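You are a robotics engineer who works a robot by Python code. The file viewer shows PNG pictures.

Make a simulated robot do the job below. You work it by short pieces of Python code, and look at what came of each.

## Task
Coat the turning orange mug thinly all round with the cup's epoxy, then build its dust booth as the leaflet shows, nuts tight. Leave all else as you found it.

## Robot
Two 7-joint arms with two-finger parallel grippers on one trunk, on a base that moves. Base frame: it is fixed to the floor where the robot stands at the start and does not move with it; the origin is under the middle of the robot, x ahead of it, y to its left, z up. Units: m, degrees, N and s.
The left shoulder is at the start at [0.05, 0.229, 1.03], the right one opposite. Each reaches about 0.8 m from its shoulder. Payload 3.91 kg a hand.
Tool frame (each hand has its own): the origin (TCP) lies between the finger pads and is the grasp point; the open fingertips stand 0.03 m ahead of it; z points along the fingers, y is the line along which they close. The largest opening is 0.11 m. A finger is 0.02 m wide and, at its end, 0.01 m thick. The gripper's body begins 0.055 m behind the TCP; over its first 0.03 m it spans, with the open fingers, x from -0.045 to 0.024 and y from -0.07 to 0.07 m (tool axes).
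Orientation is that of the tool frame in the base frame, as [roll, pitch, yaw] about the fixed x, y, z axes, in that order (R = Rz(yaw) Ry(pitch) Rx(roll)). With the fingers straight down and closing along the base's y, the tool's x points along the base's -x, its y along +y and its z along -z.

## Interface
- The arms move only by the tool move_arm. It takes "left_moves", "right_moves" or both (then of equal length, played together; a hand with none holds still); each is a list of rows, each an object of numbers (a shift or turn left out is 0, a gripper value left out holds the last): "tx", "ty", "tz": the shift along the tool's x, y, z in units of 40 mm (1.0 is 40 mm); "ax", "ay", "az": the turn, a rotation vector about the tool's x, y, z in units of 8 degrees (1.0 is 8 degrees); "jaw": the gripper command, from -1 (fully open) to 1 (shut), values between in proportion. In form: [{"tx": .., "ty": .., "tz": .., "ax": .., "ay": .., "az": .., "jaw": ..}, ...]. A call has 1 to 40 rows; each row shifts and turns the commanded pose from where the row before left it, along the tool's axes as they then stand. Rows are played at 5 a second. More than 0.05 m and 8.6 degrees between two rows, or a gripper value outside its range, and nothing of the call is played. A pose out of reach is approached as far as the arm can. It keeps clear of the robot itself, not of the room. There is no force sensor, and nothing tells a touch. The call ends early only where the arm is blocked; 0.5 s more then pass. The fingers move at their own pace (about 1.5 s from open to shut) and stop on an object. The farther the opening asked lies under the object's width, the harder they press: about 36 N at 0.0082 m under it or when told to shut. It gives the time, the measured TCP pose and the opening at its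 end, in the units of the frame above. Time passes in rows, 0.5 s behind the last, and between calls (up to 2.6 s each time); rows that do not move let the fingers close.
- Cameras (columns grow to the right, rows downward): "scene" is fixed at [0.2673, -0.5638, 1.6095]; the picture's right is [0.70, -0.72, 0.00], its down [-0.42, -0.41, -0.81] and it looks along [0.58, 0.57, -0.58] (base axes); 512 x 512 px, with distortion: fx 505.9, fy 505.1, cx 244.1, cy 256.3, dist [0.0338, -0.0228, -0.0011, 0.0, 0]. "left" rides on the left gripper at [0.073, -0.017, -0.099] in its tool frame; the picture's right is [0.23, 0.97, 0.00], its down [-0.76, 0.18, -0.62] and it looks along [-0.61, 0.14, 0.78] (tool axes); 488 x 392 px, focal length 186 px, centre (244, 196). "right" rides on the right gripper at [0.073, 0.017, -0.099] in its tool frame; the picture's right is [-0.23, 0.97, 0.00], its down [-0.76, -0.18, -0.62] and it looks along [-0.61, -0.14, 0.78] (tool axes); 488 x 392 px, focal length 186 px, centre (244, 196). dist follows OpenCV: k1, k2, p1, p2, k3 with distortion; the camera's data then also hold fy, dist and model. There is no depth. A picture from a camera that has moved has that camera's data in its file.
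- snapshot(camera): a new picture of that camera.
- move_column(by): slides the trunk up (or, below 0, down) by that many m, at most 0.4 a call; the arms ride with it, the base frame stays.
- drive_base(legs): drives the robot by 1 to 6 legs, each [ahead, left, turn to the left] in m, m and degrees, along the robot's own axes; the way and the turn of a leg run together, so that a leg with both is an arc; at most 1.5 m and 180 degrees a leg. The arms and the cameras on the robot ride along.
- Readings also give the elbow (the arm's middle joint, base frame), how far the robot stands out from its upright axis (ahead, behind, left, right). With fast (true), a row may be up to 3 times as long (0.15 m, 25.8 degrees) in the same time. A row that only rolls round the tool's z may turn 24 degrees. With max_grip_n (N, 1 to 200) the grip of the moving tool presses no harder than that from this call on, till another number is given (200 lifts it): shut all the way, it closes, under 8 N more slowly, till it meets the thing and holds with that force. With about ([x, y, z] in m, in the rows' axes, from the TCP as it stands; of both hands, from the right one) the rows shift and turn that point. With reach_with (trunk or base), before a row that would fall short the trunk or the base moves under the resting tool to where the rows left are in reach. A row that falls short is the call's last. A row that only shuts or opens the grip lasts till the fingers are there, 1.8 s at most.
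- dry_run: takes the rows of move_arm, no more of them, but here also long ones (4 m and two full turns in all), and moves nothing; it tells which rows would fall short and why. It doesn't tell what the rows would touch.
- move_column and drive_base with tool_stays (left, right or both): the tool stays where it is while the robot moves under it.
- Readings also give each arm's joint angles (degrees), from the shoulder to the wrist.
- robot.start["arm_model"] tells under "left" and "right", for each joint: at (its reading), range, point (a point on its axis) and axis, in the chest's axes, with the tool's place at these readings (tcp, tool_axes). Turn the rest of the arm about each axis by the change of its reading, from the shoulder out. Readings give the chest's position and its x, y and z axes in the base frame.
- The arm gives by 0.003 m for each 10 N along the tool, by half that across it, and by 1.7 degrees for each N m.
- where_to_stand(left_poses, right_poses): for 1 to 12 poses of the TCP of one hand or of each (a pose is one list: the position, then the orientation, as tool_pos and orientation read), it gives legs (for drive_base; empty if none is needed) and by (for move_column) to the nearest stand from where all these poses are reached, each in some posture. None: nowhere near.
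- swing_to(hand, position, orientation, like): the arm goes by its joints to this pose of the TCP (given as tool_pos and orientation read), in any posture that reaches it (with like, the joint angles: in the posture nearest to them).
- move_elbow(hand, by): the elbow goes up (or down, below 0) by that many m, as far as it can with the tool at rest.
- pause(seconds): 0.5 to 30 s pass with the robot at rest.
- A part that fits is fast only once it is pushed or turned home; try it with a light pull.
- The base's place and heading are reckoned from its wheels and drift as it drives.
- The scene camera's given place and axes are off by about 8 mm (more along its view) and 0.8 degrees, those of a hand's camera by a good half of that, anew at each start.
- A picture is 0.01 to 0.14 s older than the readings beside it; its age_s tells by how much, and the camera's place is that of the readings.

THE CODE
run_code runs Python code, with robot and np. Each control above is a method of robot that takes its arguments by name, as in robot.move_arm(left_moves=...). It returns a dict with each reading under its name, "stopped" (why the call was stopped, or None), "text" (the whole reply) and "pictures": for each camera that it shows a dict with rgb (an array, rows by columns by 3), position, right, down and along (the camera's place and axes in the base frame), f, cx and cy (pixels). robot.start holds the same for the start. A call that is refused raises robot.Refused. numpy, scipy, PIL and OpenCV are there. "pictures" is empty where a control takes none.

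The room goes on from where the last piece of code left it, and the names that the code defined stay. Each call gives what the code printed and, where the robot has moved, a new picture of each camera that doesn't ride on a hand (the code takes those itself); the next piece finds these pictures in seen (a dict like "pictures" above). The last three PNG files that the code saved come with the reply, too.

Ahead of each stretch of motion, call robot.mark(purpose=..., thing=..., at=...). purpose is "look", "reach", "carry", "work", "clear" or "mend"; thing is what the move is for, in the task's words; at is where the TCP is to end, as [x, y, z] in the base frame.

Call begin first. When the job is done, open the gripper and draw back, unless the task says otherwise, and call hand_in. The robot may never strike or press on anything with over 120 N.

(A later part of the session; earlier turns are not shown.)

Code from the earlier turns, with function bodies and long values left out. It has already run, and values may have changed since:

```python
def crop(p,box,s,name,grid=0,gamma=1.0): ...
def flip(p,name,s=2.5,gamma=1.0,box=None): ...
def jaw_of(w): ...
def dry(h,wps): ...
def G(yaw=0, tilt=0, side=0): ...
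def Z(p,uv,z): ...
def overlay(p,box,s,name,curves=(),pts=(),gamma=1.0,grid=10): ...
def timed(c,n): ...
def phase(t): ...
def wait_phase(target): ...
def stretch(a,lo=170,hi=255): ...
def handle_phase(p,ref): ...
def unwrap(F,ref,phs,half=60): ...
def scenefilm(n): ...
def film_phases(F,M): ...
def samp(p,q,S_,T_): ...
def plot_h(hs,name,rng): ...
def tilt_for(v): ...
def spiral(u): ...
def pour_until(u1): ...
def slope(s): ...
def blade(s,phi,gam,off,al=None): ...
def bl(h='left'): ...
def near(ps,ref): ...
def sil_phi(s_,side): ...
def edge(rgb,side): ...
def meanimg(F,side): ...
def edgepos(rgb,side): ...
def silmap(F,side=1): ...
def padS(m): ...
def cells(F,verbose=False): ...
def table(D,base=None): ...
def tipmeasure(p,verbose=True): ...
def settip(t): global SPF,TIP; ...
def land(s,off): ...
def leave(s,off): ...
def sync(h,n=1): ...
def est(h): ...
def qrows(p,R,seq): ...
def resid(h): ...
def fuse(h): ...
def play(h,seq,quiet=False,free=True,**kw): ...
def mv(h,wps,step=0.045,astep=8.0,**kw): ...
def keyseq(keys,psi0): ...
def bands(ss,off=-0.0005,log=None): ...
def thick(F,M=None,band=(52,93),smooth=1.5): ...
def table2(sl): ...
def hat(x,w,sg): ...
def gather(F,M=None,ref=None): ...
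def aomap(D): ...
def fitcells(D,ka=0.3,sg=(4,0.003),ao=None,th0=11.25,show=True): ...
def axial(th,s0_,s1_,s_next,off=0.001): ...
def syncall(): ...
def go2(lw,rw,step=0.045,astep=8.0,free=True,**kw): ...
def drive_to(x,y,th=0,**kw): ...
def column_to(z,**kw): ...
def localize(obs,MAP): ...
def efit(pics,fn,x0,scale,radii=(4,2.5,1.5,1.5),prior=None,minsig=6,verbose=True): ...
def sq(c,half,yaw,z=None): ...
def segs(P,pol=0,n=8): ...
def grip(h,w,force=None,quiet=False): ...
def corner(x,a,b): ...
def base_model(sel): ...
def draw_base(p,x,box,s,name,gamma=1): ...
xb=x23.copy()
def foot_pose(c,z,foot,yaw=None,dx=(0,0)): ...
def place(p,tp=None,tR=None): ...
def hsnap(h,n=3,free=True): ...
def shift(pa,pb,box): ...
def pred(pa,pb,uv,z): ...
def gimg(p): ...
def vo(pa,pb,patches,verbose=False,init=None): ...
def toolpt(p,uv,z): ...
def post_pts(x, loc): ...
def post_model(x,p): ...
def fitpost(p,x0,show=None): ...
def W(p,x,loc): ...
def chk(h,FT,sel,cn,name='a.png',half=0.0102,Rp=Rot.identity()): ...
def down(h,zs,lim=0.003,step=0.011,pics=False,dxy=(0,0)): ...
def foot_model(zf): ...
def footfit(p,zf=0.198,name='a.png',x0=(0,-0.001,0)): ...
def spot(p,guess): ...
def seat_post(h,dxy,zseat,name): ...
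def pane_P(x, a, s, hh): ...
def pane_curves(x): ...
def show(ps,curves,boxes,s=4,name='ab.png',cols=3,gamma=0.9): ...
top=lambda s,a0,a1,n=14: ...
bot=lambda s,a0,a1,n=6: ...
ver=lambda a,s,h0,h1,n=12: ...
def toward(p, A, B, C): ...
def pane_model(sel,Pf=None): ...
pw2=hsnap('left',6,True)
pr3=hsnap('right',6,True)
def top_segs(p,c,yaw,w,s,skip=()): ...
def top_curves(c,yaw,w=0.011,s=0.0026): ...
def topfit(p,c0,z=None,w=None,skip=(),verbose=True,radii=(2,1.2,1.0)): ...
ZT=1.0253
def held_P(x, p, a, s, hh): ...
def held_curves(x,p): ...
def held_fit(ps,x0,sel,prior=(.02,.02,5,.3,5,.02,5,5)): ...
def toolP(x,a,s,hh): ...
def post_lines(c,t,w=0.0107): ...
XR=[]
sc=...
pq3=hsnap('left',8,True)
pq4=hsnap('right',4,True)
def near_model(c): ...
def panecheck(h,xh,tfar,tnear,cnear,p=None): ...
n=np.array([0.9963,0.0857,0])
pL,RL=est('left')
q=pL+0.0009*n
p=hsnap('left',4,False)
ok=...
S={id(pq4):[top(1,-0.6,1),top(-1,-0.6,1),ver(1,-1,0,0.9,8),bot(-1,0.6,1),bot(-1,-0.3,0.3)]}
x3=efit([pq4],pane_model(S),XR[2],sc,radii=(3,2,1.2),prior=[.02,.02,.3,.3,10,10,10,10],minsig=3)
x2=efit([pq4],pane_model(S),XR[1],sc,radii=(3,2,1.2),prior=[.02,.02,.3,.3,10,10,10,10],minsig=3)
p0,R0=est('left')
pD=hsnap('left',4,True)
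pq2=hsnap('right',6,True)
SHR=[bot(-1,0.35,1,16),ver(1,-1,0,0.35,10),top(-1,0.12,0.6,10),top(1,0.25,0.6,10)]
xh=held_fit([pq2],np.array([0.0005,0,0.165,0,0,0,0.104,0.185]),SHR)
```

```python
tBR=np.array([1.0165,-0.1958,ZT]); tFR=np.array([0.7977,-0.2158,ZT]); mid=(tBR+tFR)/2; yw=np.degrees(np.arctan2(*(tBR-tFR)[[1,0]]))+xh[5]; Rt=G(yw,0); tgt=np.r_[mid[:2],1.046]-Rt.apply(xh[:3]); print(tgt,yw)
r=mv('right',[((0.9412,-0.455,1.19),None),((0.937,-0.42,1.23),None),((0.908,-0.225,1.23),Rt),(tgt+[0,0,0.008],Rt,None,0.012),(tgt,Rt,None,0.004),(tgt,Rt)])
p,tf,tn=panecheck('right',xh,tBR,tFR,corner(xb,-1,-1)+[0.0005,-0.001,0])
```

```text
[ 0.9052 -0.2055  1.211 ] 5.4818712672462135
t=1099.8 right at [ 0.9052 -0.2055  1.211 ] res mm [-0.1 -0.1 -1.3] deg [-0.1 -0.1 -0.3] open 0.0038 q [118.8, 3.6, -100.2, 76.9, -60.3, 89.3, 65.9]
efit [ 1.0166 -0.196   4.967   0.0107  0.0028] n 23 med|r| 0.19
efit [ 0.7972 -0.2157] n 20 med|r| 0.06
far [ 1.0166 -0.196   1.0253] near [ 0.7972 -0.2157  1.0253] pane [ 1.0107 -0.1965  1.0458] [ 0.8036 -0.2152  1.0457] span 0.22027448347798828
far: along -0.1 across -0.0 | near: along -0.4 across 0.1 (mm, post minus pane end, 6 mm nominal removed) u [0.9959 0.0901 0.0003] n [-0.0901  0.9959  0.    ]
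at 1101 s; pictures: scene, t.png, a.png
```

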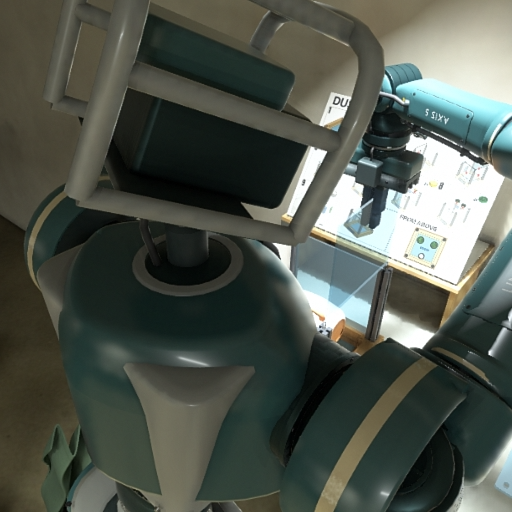

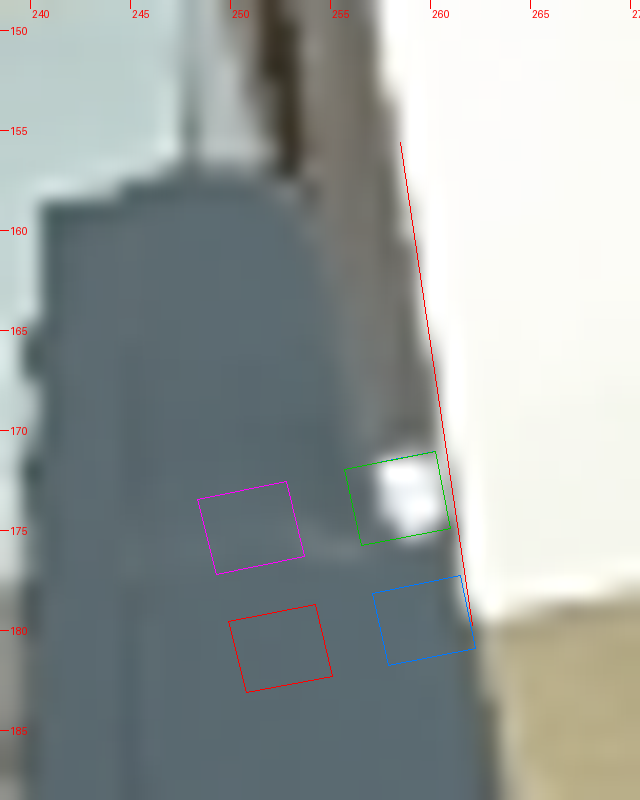

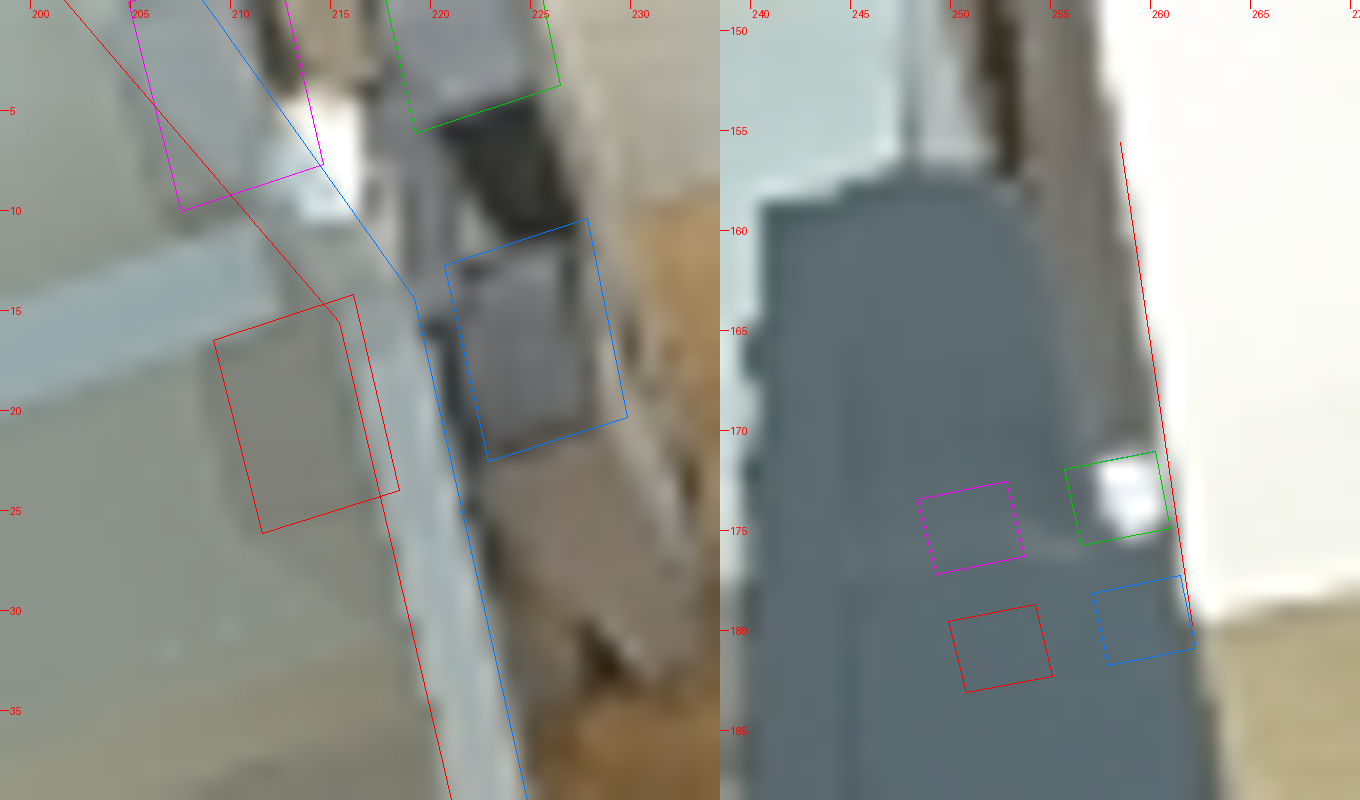

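```python
def slide_pane(h,name,dxy=(0,0)):
    p,R=est(h); q=p+[dxy[0],dxy[1],0]
    mv(h,[(np.r_[q[:2],1.197],None,None,0.008),(np.r_[q[:2],1.185],None,None,0.003)],free=False)
    p1=hsnap(h,4,False); e,ea=resid(h); u0=215 if h=='right' else 270
    crop(p1,(u0-25,0,u0+25,45),16,'a.png',5,0.8)
    if e[2]>0.002 or np.linalg.norm(ea)>0.7: print('guard at entry'); return False
    return True
ok=slide_pane('right','right',(0,0.0002))
```

```text
t=1105.5 right at [ 0.9051 -0.2053  1.185 ] res mm [ 0.9  0.  -0.7] deg [ 0.  -0.1 -0.1] open 0.0038 q [116.8, 4.1, -101.6, 79.2, -62.0, 86.4, 67.0]
at 1106 s; pictures: scene, a.png
```

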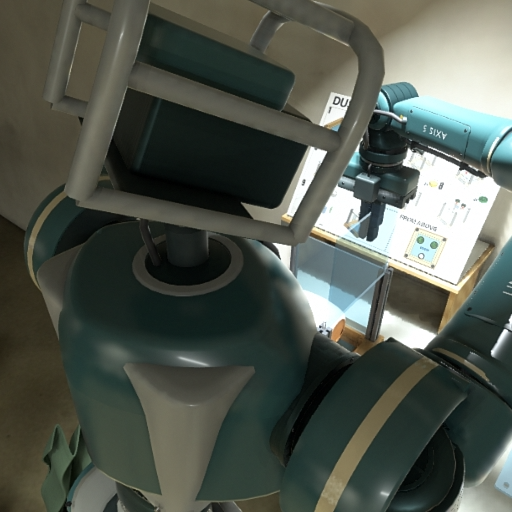

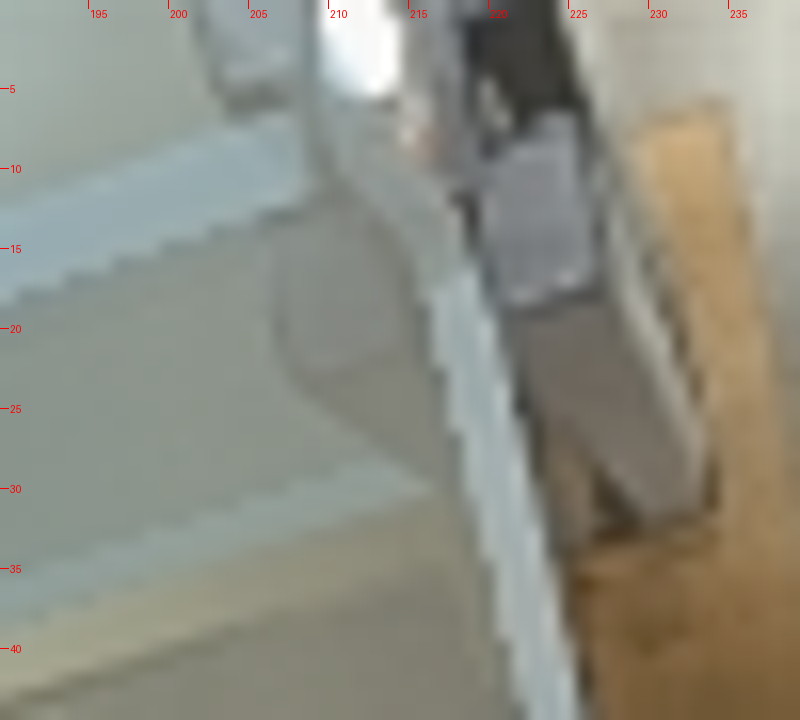

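```python
ok,s=down('right',[1.155,1.11,1.065,1.018],lim=0.004,step=0.018)
if ok:
    robot.mark(purpose='work',thing='press the right pane home',at=[0.9051,-0.2053,1.005])
    ok,s=down('right',[0.998],lim=0.02,step=0.009,pics=True); pq5=s[-1][1]; flip(pq5,'a.png'); print(pq5['tp'])
    if abs(pq5['tp'][2]-1.005)<0.003:
        robot.mark(purpose='clear',thing='right pane',at=[0.9051,-0.2053,1.10])
        p0,R0=est('right'); r=mv('right',[((p0[0],p0[1],1.003),None)],free=False,quiet=True)
        grip('right',0.026)
        r=mv('right',[((p0[0],p0[1],1.095),None),((0.915,-0.26,1.11),None)],quiet=True)
        pa2=hsnap('right',4,True); flip(pa2,'b.png')
        robot.mark(purpose='reach',thing='third clear pane',at=[0.9368,-0.4083,0.965])
        r=mv('right',[((0.934,-0.39,1.08),G(5.1,0)),((0.9368,-0.4083,1.03),None),((0.9368,-0.4083,0.965),None,None,0.025)])
```

```text
t=1109.9 right at [ 0.9052 -0.2054  1.155 ] res mm [ 0.7 -0.1  1.1] deg [ 0.  -0.1 -0.1] open 0.0038 q [114.4, 4.2, -103.3, 81.3, -64.2, 83.4, 68.2]
t=1111.0 right at [ 0.9052 -0.2054  1.11  ] res mm [ 0.3 -0.3  1.6] deg [ 0.1 -0.1 -0.2] open 0.0038 q [110.5, 4.0, -106.1, 83.3, -67.6, 78.8, 69.7]
t=1112.1 right at [ 0.9052 -0.2054  1.065 ] res mm [ 0.2 -0.4 -0.6] deg [ 0.  -0.1 -0. ] open 0.0038 q [106.4, 3.5, -109.2, 84.5, -71.3, 74.3, 71.1]
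t=1113.4 right at [ 0.9052 -0.2054  1.018 ] res mm [-0.8 -0.   0.6] deg [ 0.2 -0.1 -0.1] open 0.0038 q [103.1, 2.5, -113.3, 84.4, -73.8, 69.2, 71.7]
t=1114.5 right at [ 0.9052 -0.2054  0.998 ] res mm [ 0.6 -0.3  8.5] deg [ 0.   0.  -0.3] open 0.0038 q [101.6, 1.7, -114.1, 83.1, -74.7, 68.4, 71.6]
[ 0.9058 -0.2057  1.0065]
t=1116.7 right grip open 0.0257 res mm [-1.  -0.6  0.1] deg [ 0.1  0.  -0.3]
t=1121.1 right at [ 0.9368 -0.4083  0.965 ] res mm [ 2.4 -1.   0.9] deg [0.1 0.  0.1] open 0.0257 q [99.0, 32.8, -119.7, 96.2, -84.6, 64.6, 55.8]
at 1121 s; pictures: scene, a.png, b.png
```

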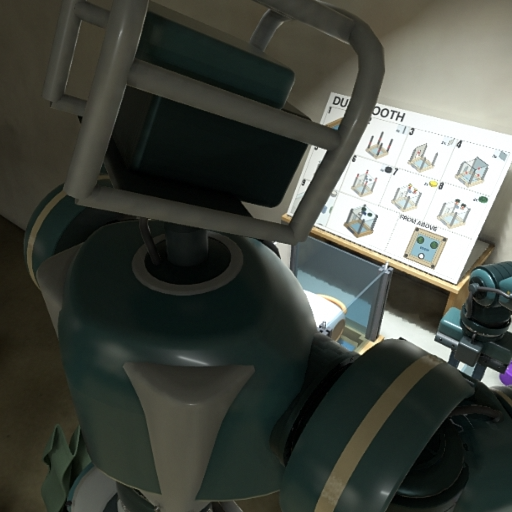

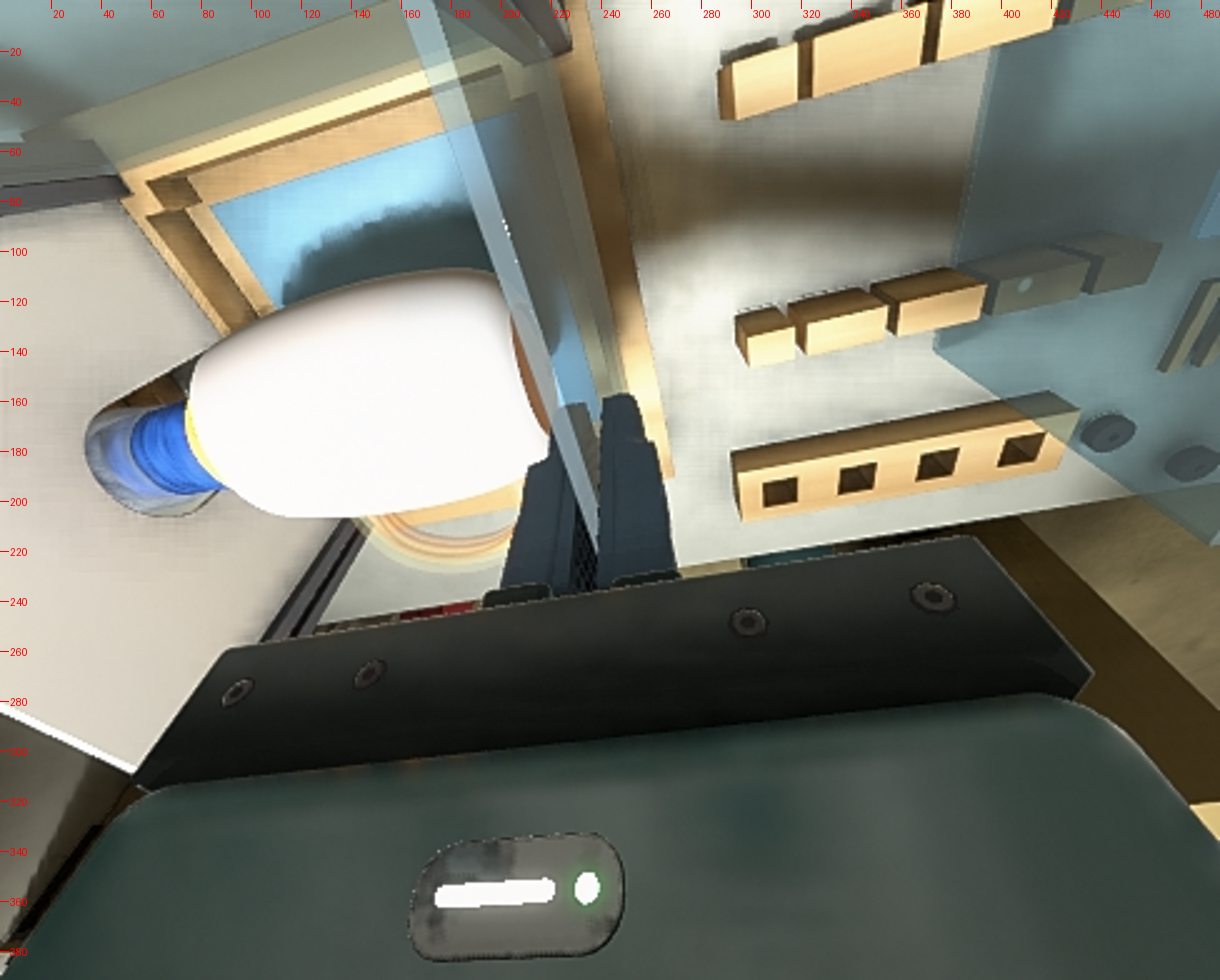

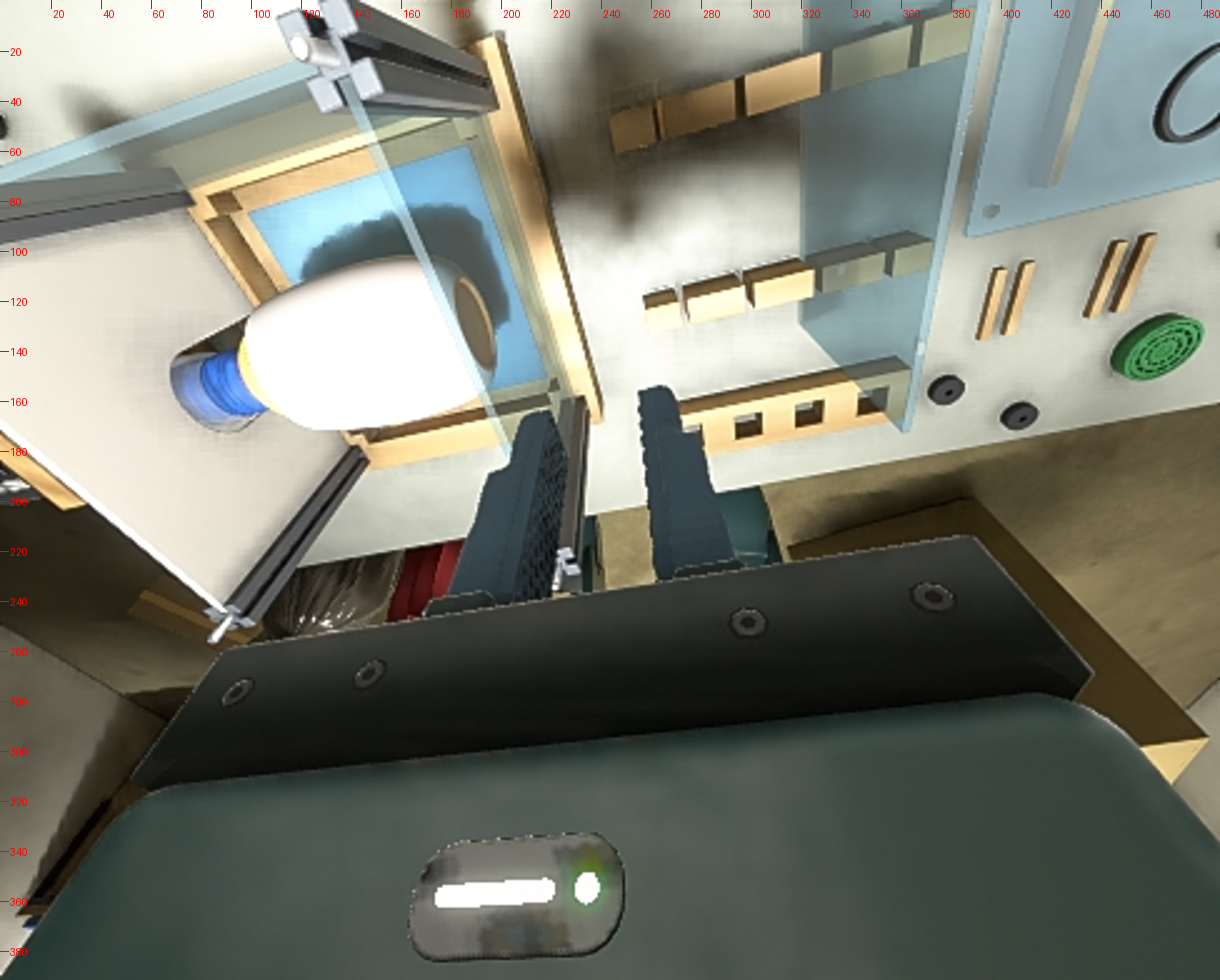

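```python
grip('right',None)
robot.mark(purpose='carry',thing='clear pane to the front of the booth',at=[0.787,-0.106,1.20])
r=mv('right',[((0.9368,-0.4083,1.01),None,None,0.015),((0.9368,-0.4083,1.15),None)])
pq2=hsnap('right',6,True)
xh=held_fit([pq2],np.array([0.0005,0,0.165,0,0,0,0.104,0.185]),SHR)
overlay(pq2,(150,0,260,200),5,'b.png',held_curves(xh,pq2))
tFL=np.array([0.7768,0.0030,ZT]); tFR=np.array([0.7975,-0.2157,ZT]); mid=(tFL+tFR)/2; yw=np.degrees(np.arctan2(*(tFL-tFR)[[1,0]]))+xh[5]; Rt=G(yw,0); tgt=np.r_[mid[:2],1.046]-Rt.apply(xh[:3]); print(tgt,yw)
WP=[((0.9368,-0.406,1.19),None),((0.925,-0.38,1.23),G(12,0)),((0.85,-0.22,1.23),G(62,0)),((0.793,-0.118,1.228),Rt),(tgt+[0,0,0.008],Rt,None,0.012),(tgt,Rt,None,0.004),(tgt,Rt)]
r=dry('right',WP)
if 'every row' in r['text']:
    r=mv('right',WP)
    p,tf,tn=panecheck('right',xh,tFL,tFR,corner(xb,-1,-1)+[0.0005,-0.001,0])
```

```text
t=1124.7 right grip open 0.0039 res mm [ 1.7 -0.7  1. ] deg [0.1 0.  0.1]
t=1126.6 right at [ 0.9368 -0.4083  1.15  ] res mm [-1.5 -0.4  1.2] deg [0.1 0.  0.1] open 0.0035 q [116.6, 35.8, -109.3, 97.0, -69.2, 84.6, 52.1]
efit [-0.0015  0.0004  0.165  -0.0017 -0.0001  0.2821  0.104   0.185 ] n 50 med|r| 0.05
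[ 0.7866 -0.1049  1.211 ] 95.68906869368712
every row is in reach
t=1132.7 right at [ 0.7867 -0.1049  1.211 ] res mm [ 1.3  0.7 -0.1] deg [-0.1  0.2 -0.3] open 0.0035 q [116.8, -11.3, -87.8, 79.6, -63.3, 91.7, -2.8]
efit [0.7794 0.0026 2.6614 0.0107 0.0011] n 18 med|r| 0.19
efit [ 0.796  -0.2182] n 18 med|r| 0.07
far [0.7794 0.0026 1.0253] near [ 0.796  -0.2182  1.0253] pane [ 0.7776 -0.0027  1.0459] [ 0.797  -0.2098  1.046 ] span 0.2214528584702153
far: along -0.8 across -2.2 | near: along -2.3 across 1.9 (mm, post minus pane end, 6 mm nominal removed) u [-0.0932  0.9956 -0.0004] n [-0.9956 -0.0932  0.    ]
at 1134 s; pictures: scene, b.png, t.png, a.png
```

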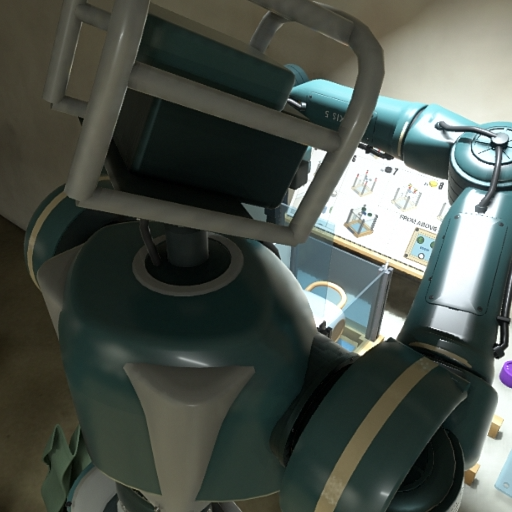

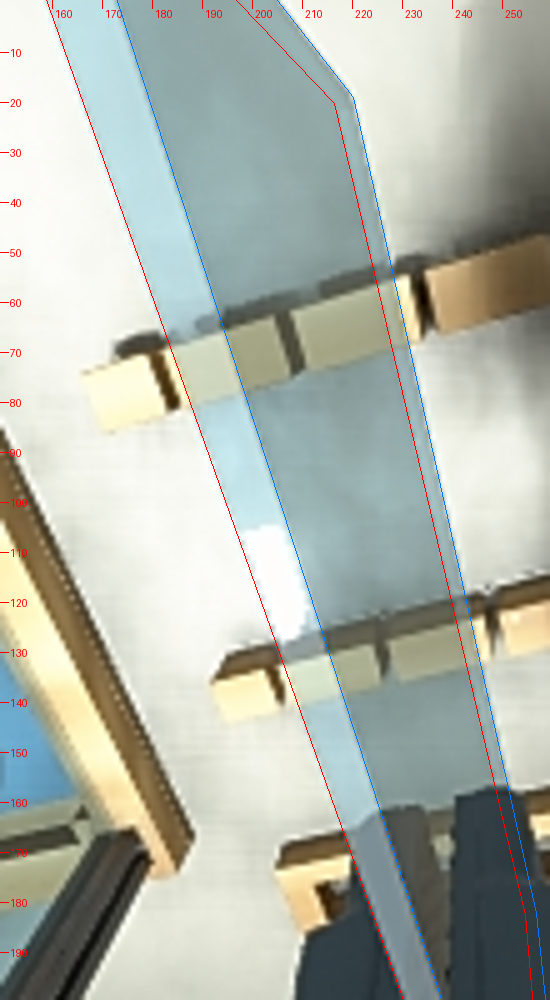

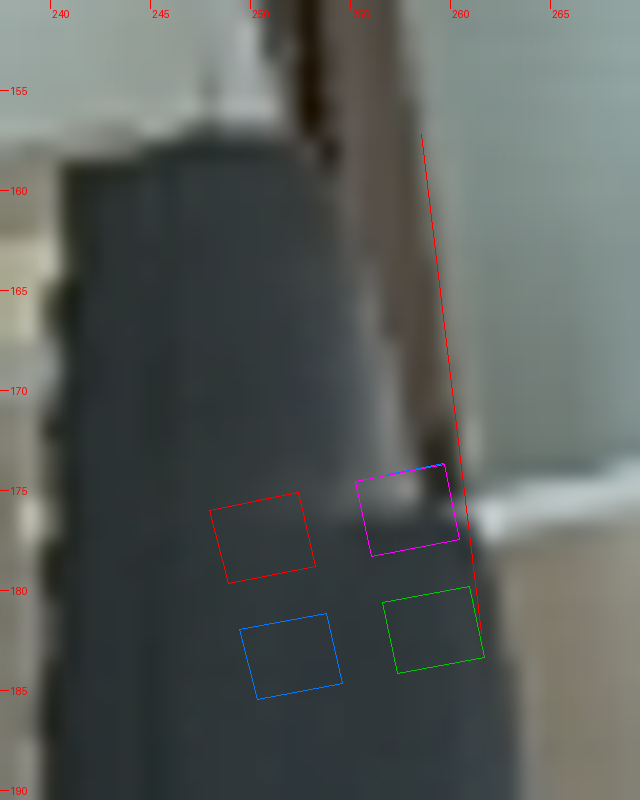

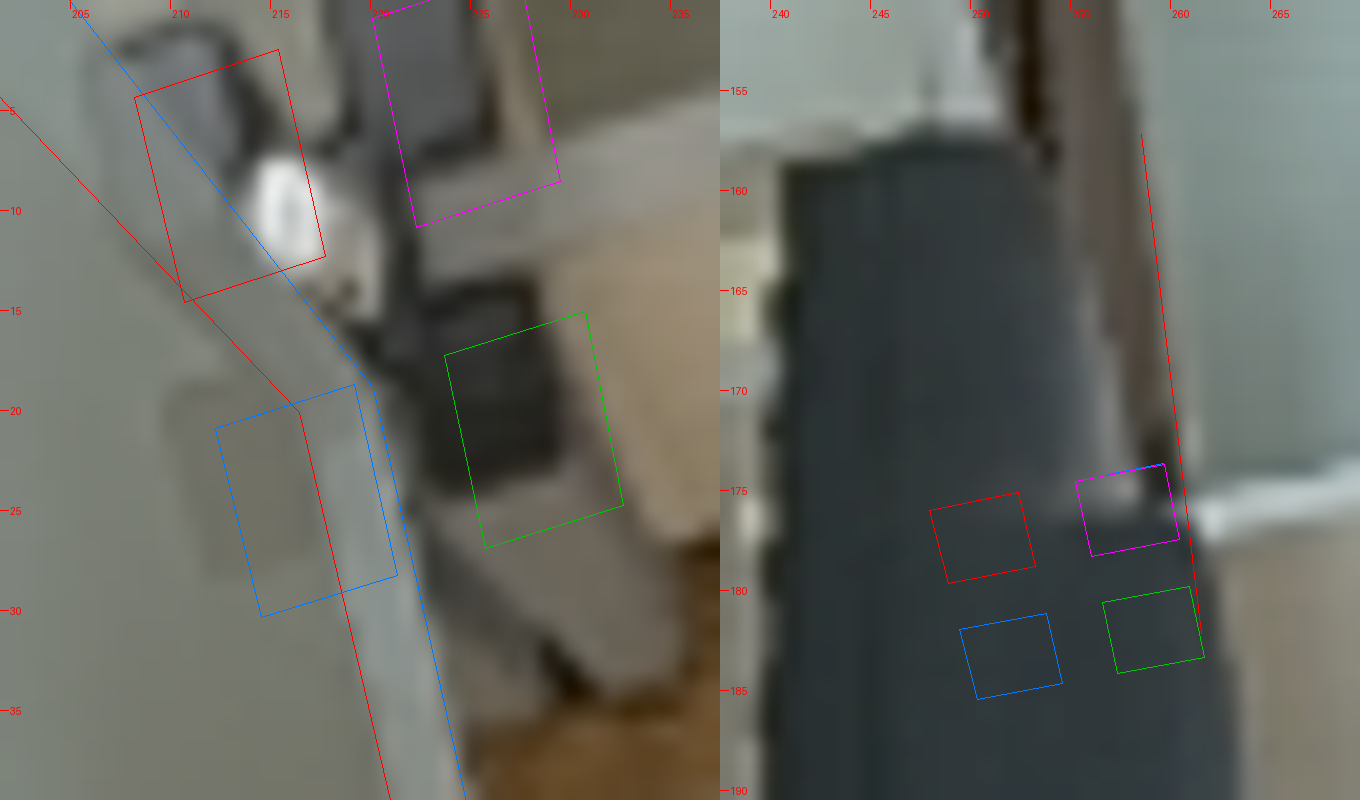

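```python
a,b=held_P(xh,p,1,0,0),held_P(xh,p,-1,0,0); u=(a-b)/np.linalg.norm(a-b); n=np.cross([0,0,1],u)
B1,B2=Z(p,(225.8,19.0),ZT),Z(p,(213.3,23.2),ZT); print(np.linalg.norm(B1-B2)); tf=(B1+B2)/2+0.0066*u
print('far',tf,((tf-a)@u-0.006)*1e3,(tf-a)@n*1e3, 'stud',Z(p,(216.2,10),1.042))
e=Z(p,(261,176.7),ZT); tn=e+0.0102*n; print('near',tn,((tn-b)@u+0.006)*1e3,(tn-b)@n*1e3)
xx=efit([p],base_model({id(p):([],[(1,0.1,0.9),(0,0.02,0.3),(2,0.1,0.9),(3,0.1,0.9)])}),xb,[1e-3,1e-3,0.2,1e-3,1e-3,1e-3],radii=(2,1.5,1.2),prior=[0.02,0.02,0.05,10,10,10]); print(corner(xx,-1,1),corner(xx,-1,-1))
flip(p,'b.png')
```

```text
0.014629855271827887
far [0.7763 0.0044 1.0253] 1.2472931574837933 0.6528222663423437 stud [0.7767 0.0049 1.042 ]
near [ 0.7972 -0.2141  1.0253] 1.7210500049854331 0.19428680526444092
efit [ 0.8989 -0.0933  5.6128  0.84    0.0111  0.1299] n 42 med|r| 0.14
[0.7787 0.0055 0.84  ] [ 0.8002 -0.2135  0.84  ]
at 1134 s; pictures: b.png
```

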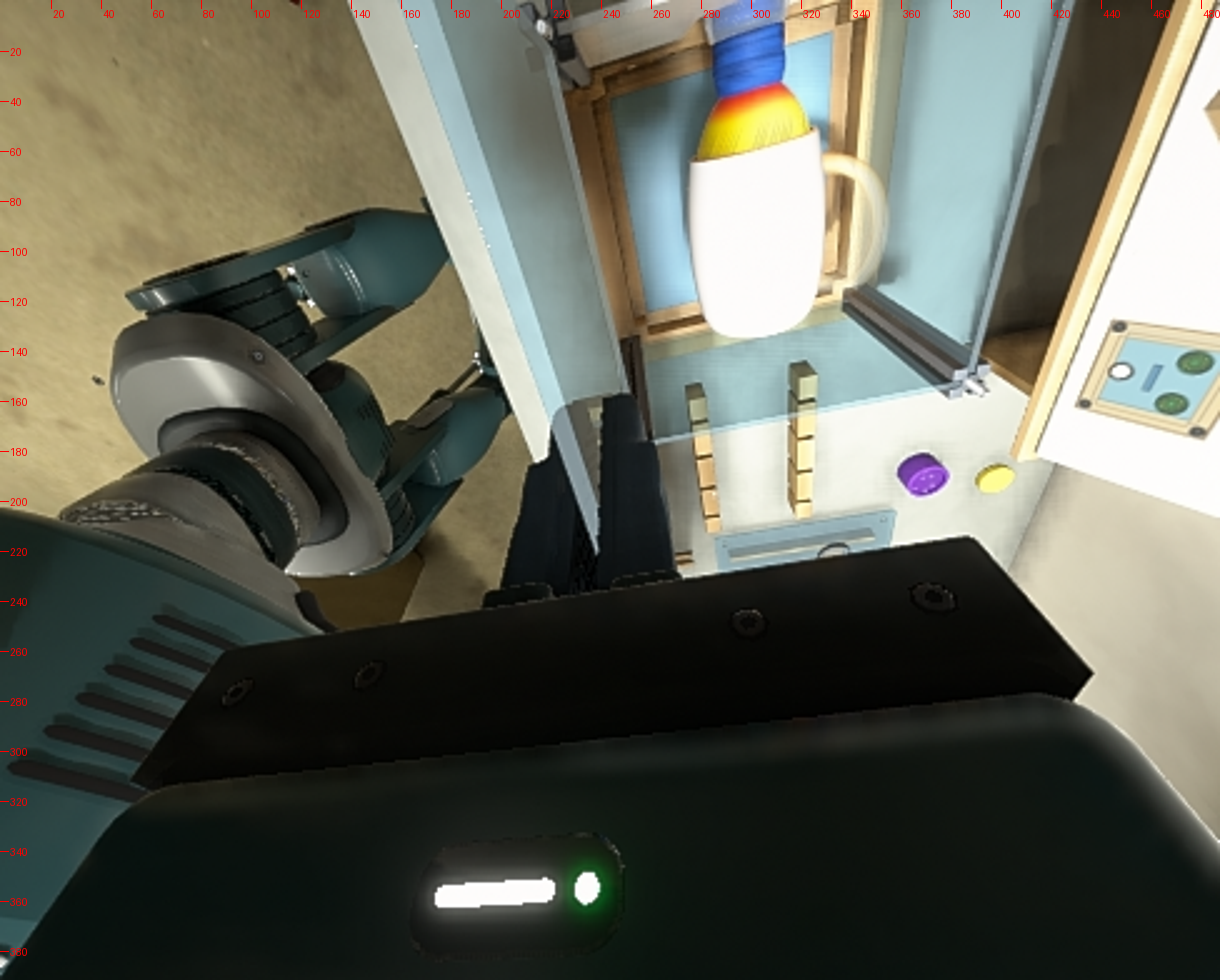

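```python
d=0.001*u+0.0005*n
ok=slide_pane('right','front',d[:2])
```

```text
t=1138.5 right at [ 0.7863 -0.1038  1.185 ] res mm [-0.1  0.7 -0.7] deg [-0.2  0.  -0.2] open 0.0035 q [114.7, -11.4, -89.8, 82.1, -65.2, 88.9, -1.4]
at 1139 s; pictures: scene, a.png
```

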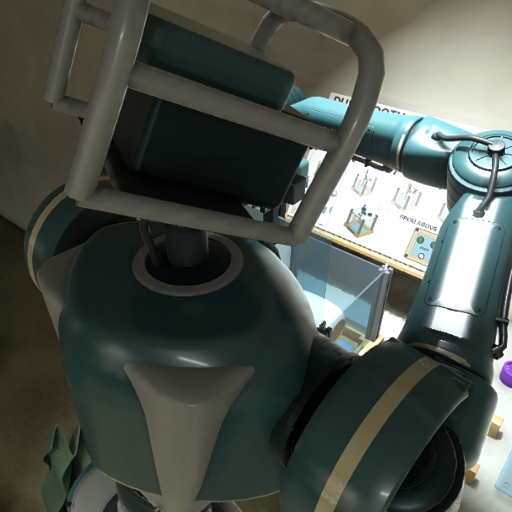

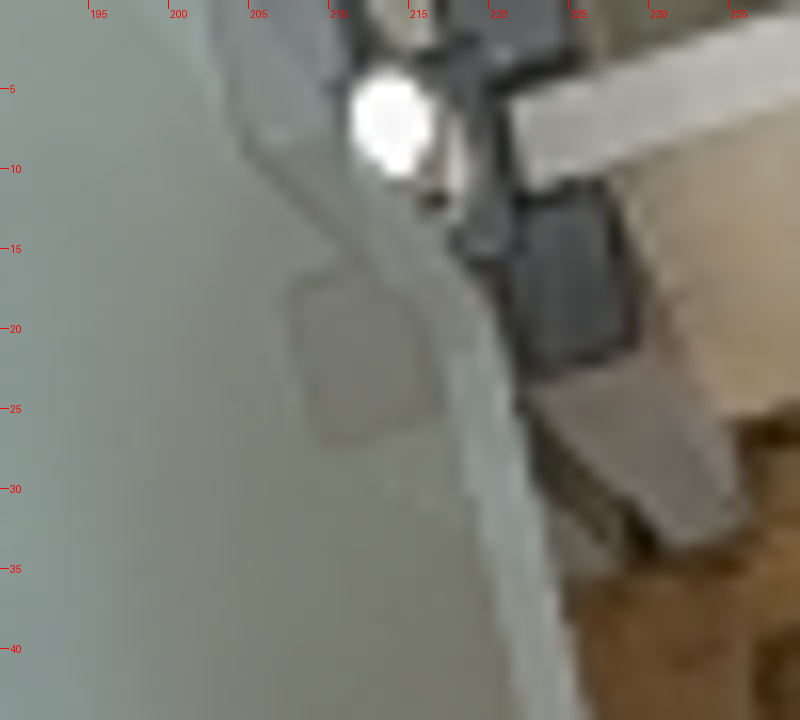

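```python
ok,s=down('right',[1.155,1.11,1.065,1.018],lim=0.004,step=0.018)
if ok:
    robot.mark(purpose='work',thing='press the front pane home',at=[0.7863,-0.1038,1.005])
    ok,s=down('right',[0.998],lim=0.02,step=0.009,pics=True); pq5=s[-1][1]; flip(pq5,'a.png'); print(pq5['tp'])
    if abs(pq5['tp'][2]-1.005)<0.003:
        robot.mark(purpose='clear',thing='front pane',at=[0.7863,-0.1038,1.11])
        p0,R0=est('right'); r=mv('right',[((p0[0],p0[1],1.003),None)],free=False,quiet=True)
        grip('right',0.022)
        r=mv('right',[((p0[0],p0[1],1.095),None),((0.83,-0.16,1.14),None,jaw_of(0.03))])
        pa3=hsnap('right',4,True); flip(pa3,'b.png')
```

```text
t=1142.9 right at [ 0.7863 -0.1038  1.155 ] res mm [0.3 1.  0.1] deg [-0.2  0.1 -0.1] open 0.0035 q [112.9, -11.5, -93.2, 84.3, -66.7, 85.0, -0.6]
t=1144.0 right at [ 0.7863 -0.1038  1.11  ] res mm [-0.7  0.7 -0.4] deg [-0.1  0.2 -0.2] open 0.0035 q [109.0, -11.9, -97.4, 86.6, -70.4, 80.4, 0.9]
t=1145.2 right at [ 0.7863 -0.1039  1.065 ] res mm [ 1.7 -1.2 -0.2] deg [-0.   0.3 -0.1] open 0.0035 q [104.9, -12.5, -101.7, 87.4, -74.0, 76.1, 1.7]
t=1146.3 right at [ 0.7864 -0.1039  1.018 ] res mm [ 0.5 -1.1 -0.5] deg [ 0.1 -0.  -0.2] open 0.0035 q [100.7, -13.9, -106.5, 87.3, -78.2, 71.7, 3.1]
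t=1147.3 right at [ 0.7863 -0.1039  0.998 ] res mm [-1.6 -0.   7.6] deg [ 0.1 -0.1 -0.2] open 0.0038 q [99.2, -14.4, -107.8, 86.6, -79.3, 70.7, 3.1]
[ 0.7847 -0.1039  1.0056]
t=1149.2 right grip open 0.0214 res mm [-0.8 -1.2  0.7] deg [0.2 0.1 0.4]
t=1150.8 right at [ 0.83 -0.16  1.14] res mm [0.4 0.  2.2] deg [0.1 0.2 0.2] open 0.0296 q [110.1, -1.0, -95.6, 89.6, -69.4, 84.5, -6.5]
at 1152 s; pictures: scene, a.png, b.png
```

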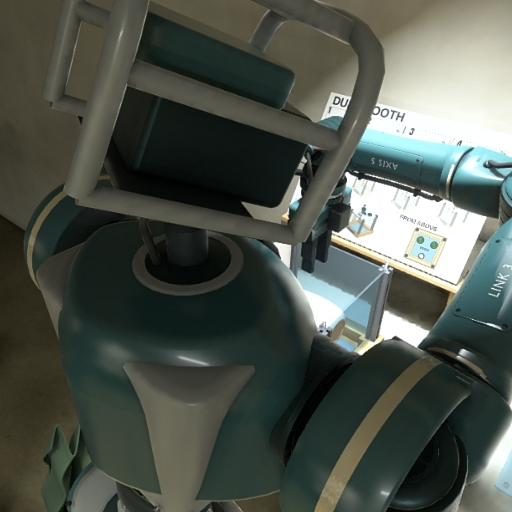

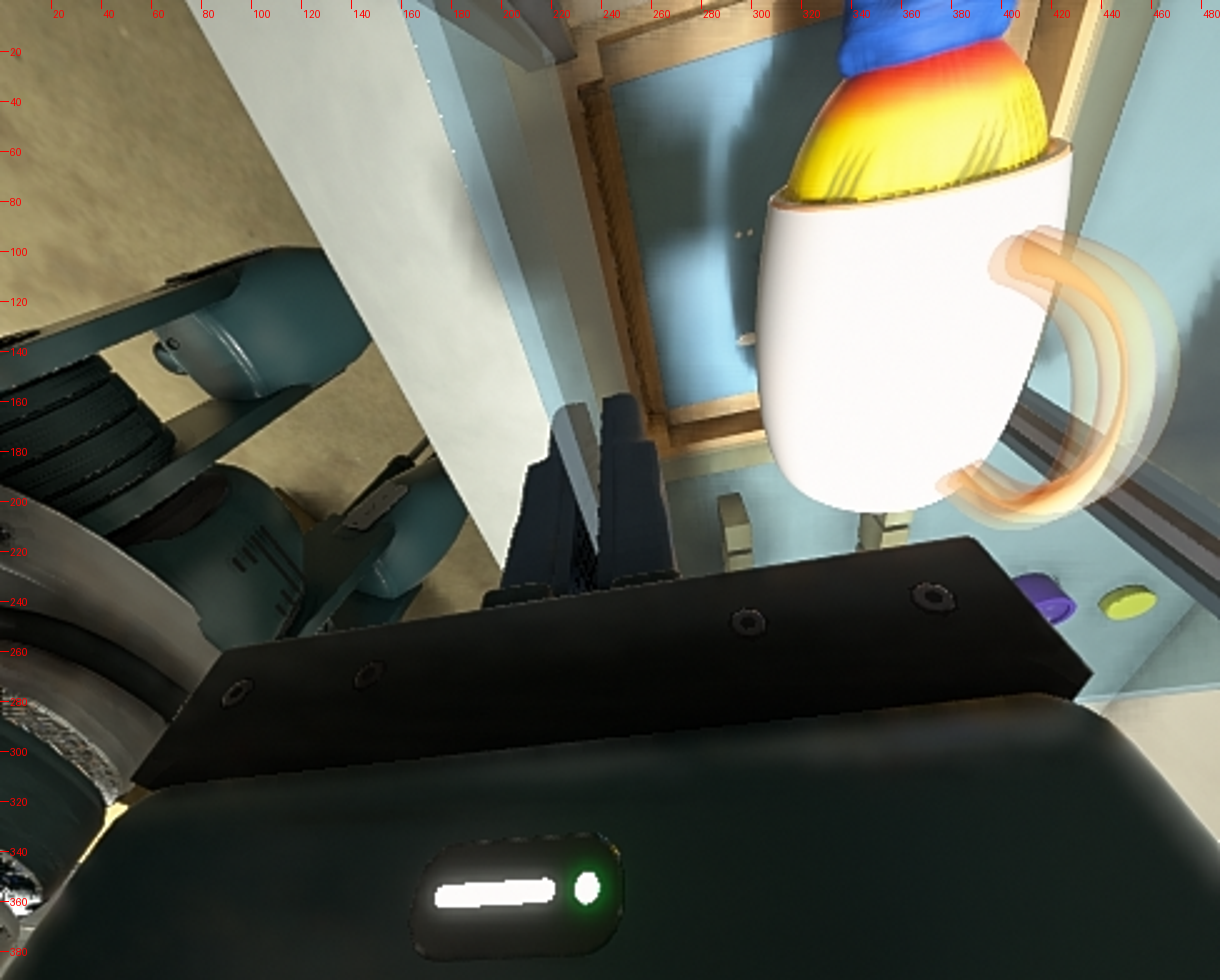

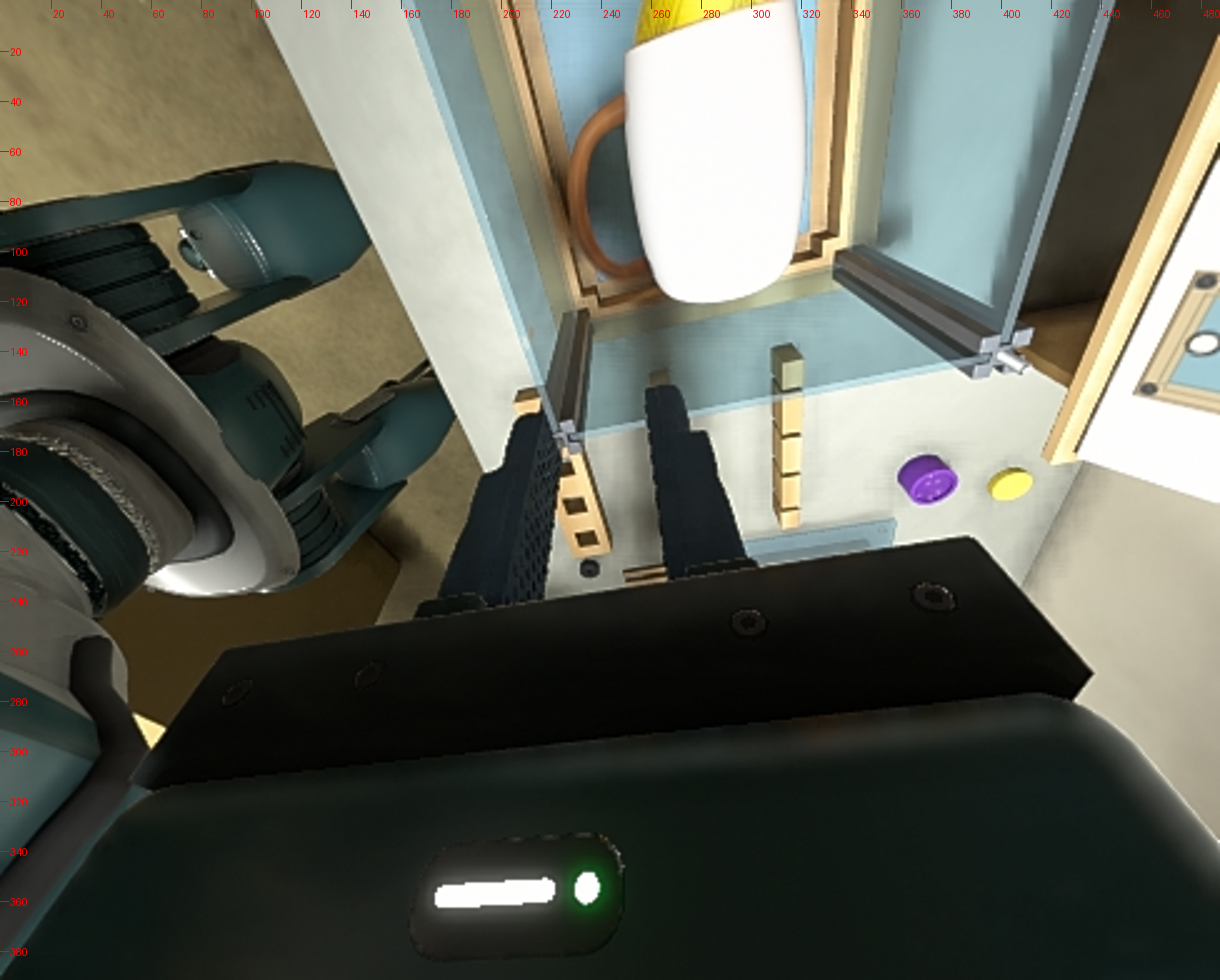

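```python
crop(pr3,(165,0,345,130),7,'a.png',10); crop(pq4,(265,0,470,135),6,'b.png',10); crop(pw2,(320,0,488,175),7,'c.png',10)
```

```text
at 1152 s; pictures: a.png, b.png, c.png
```

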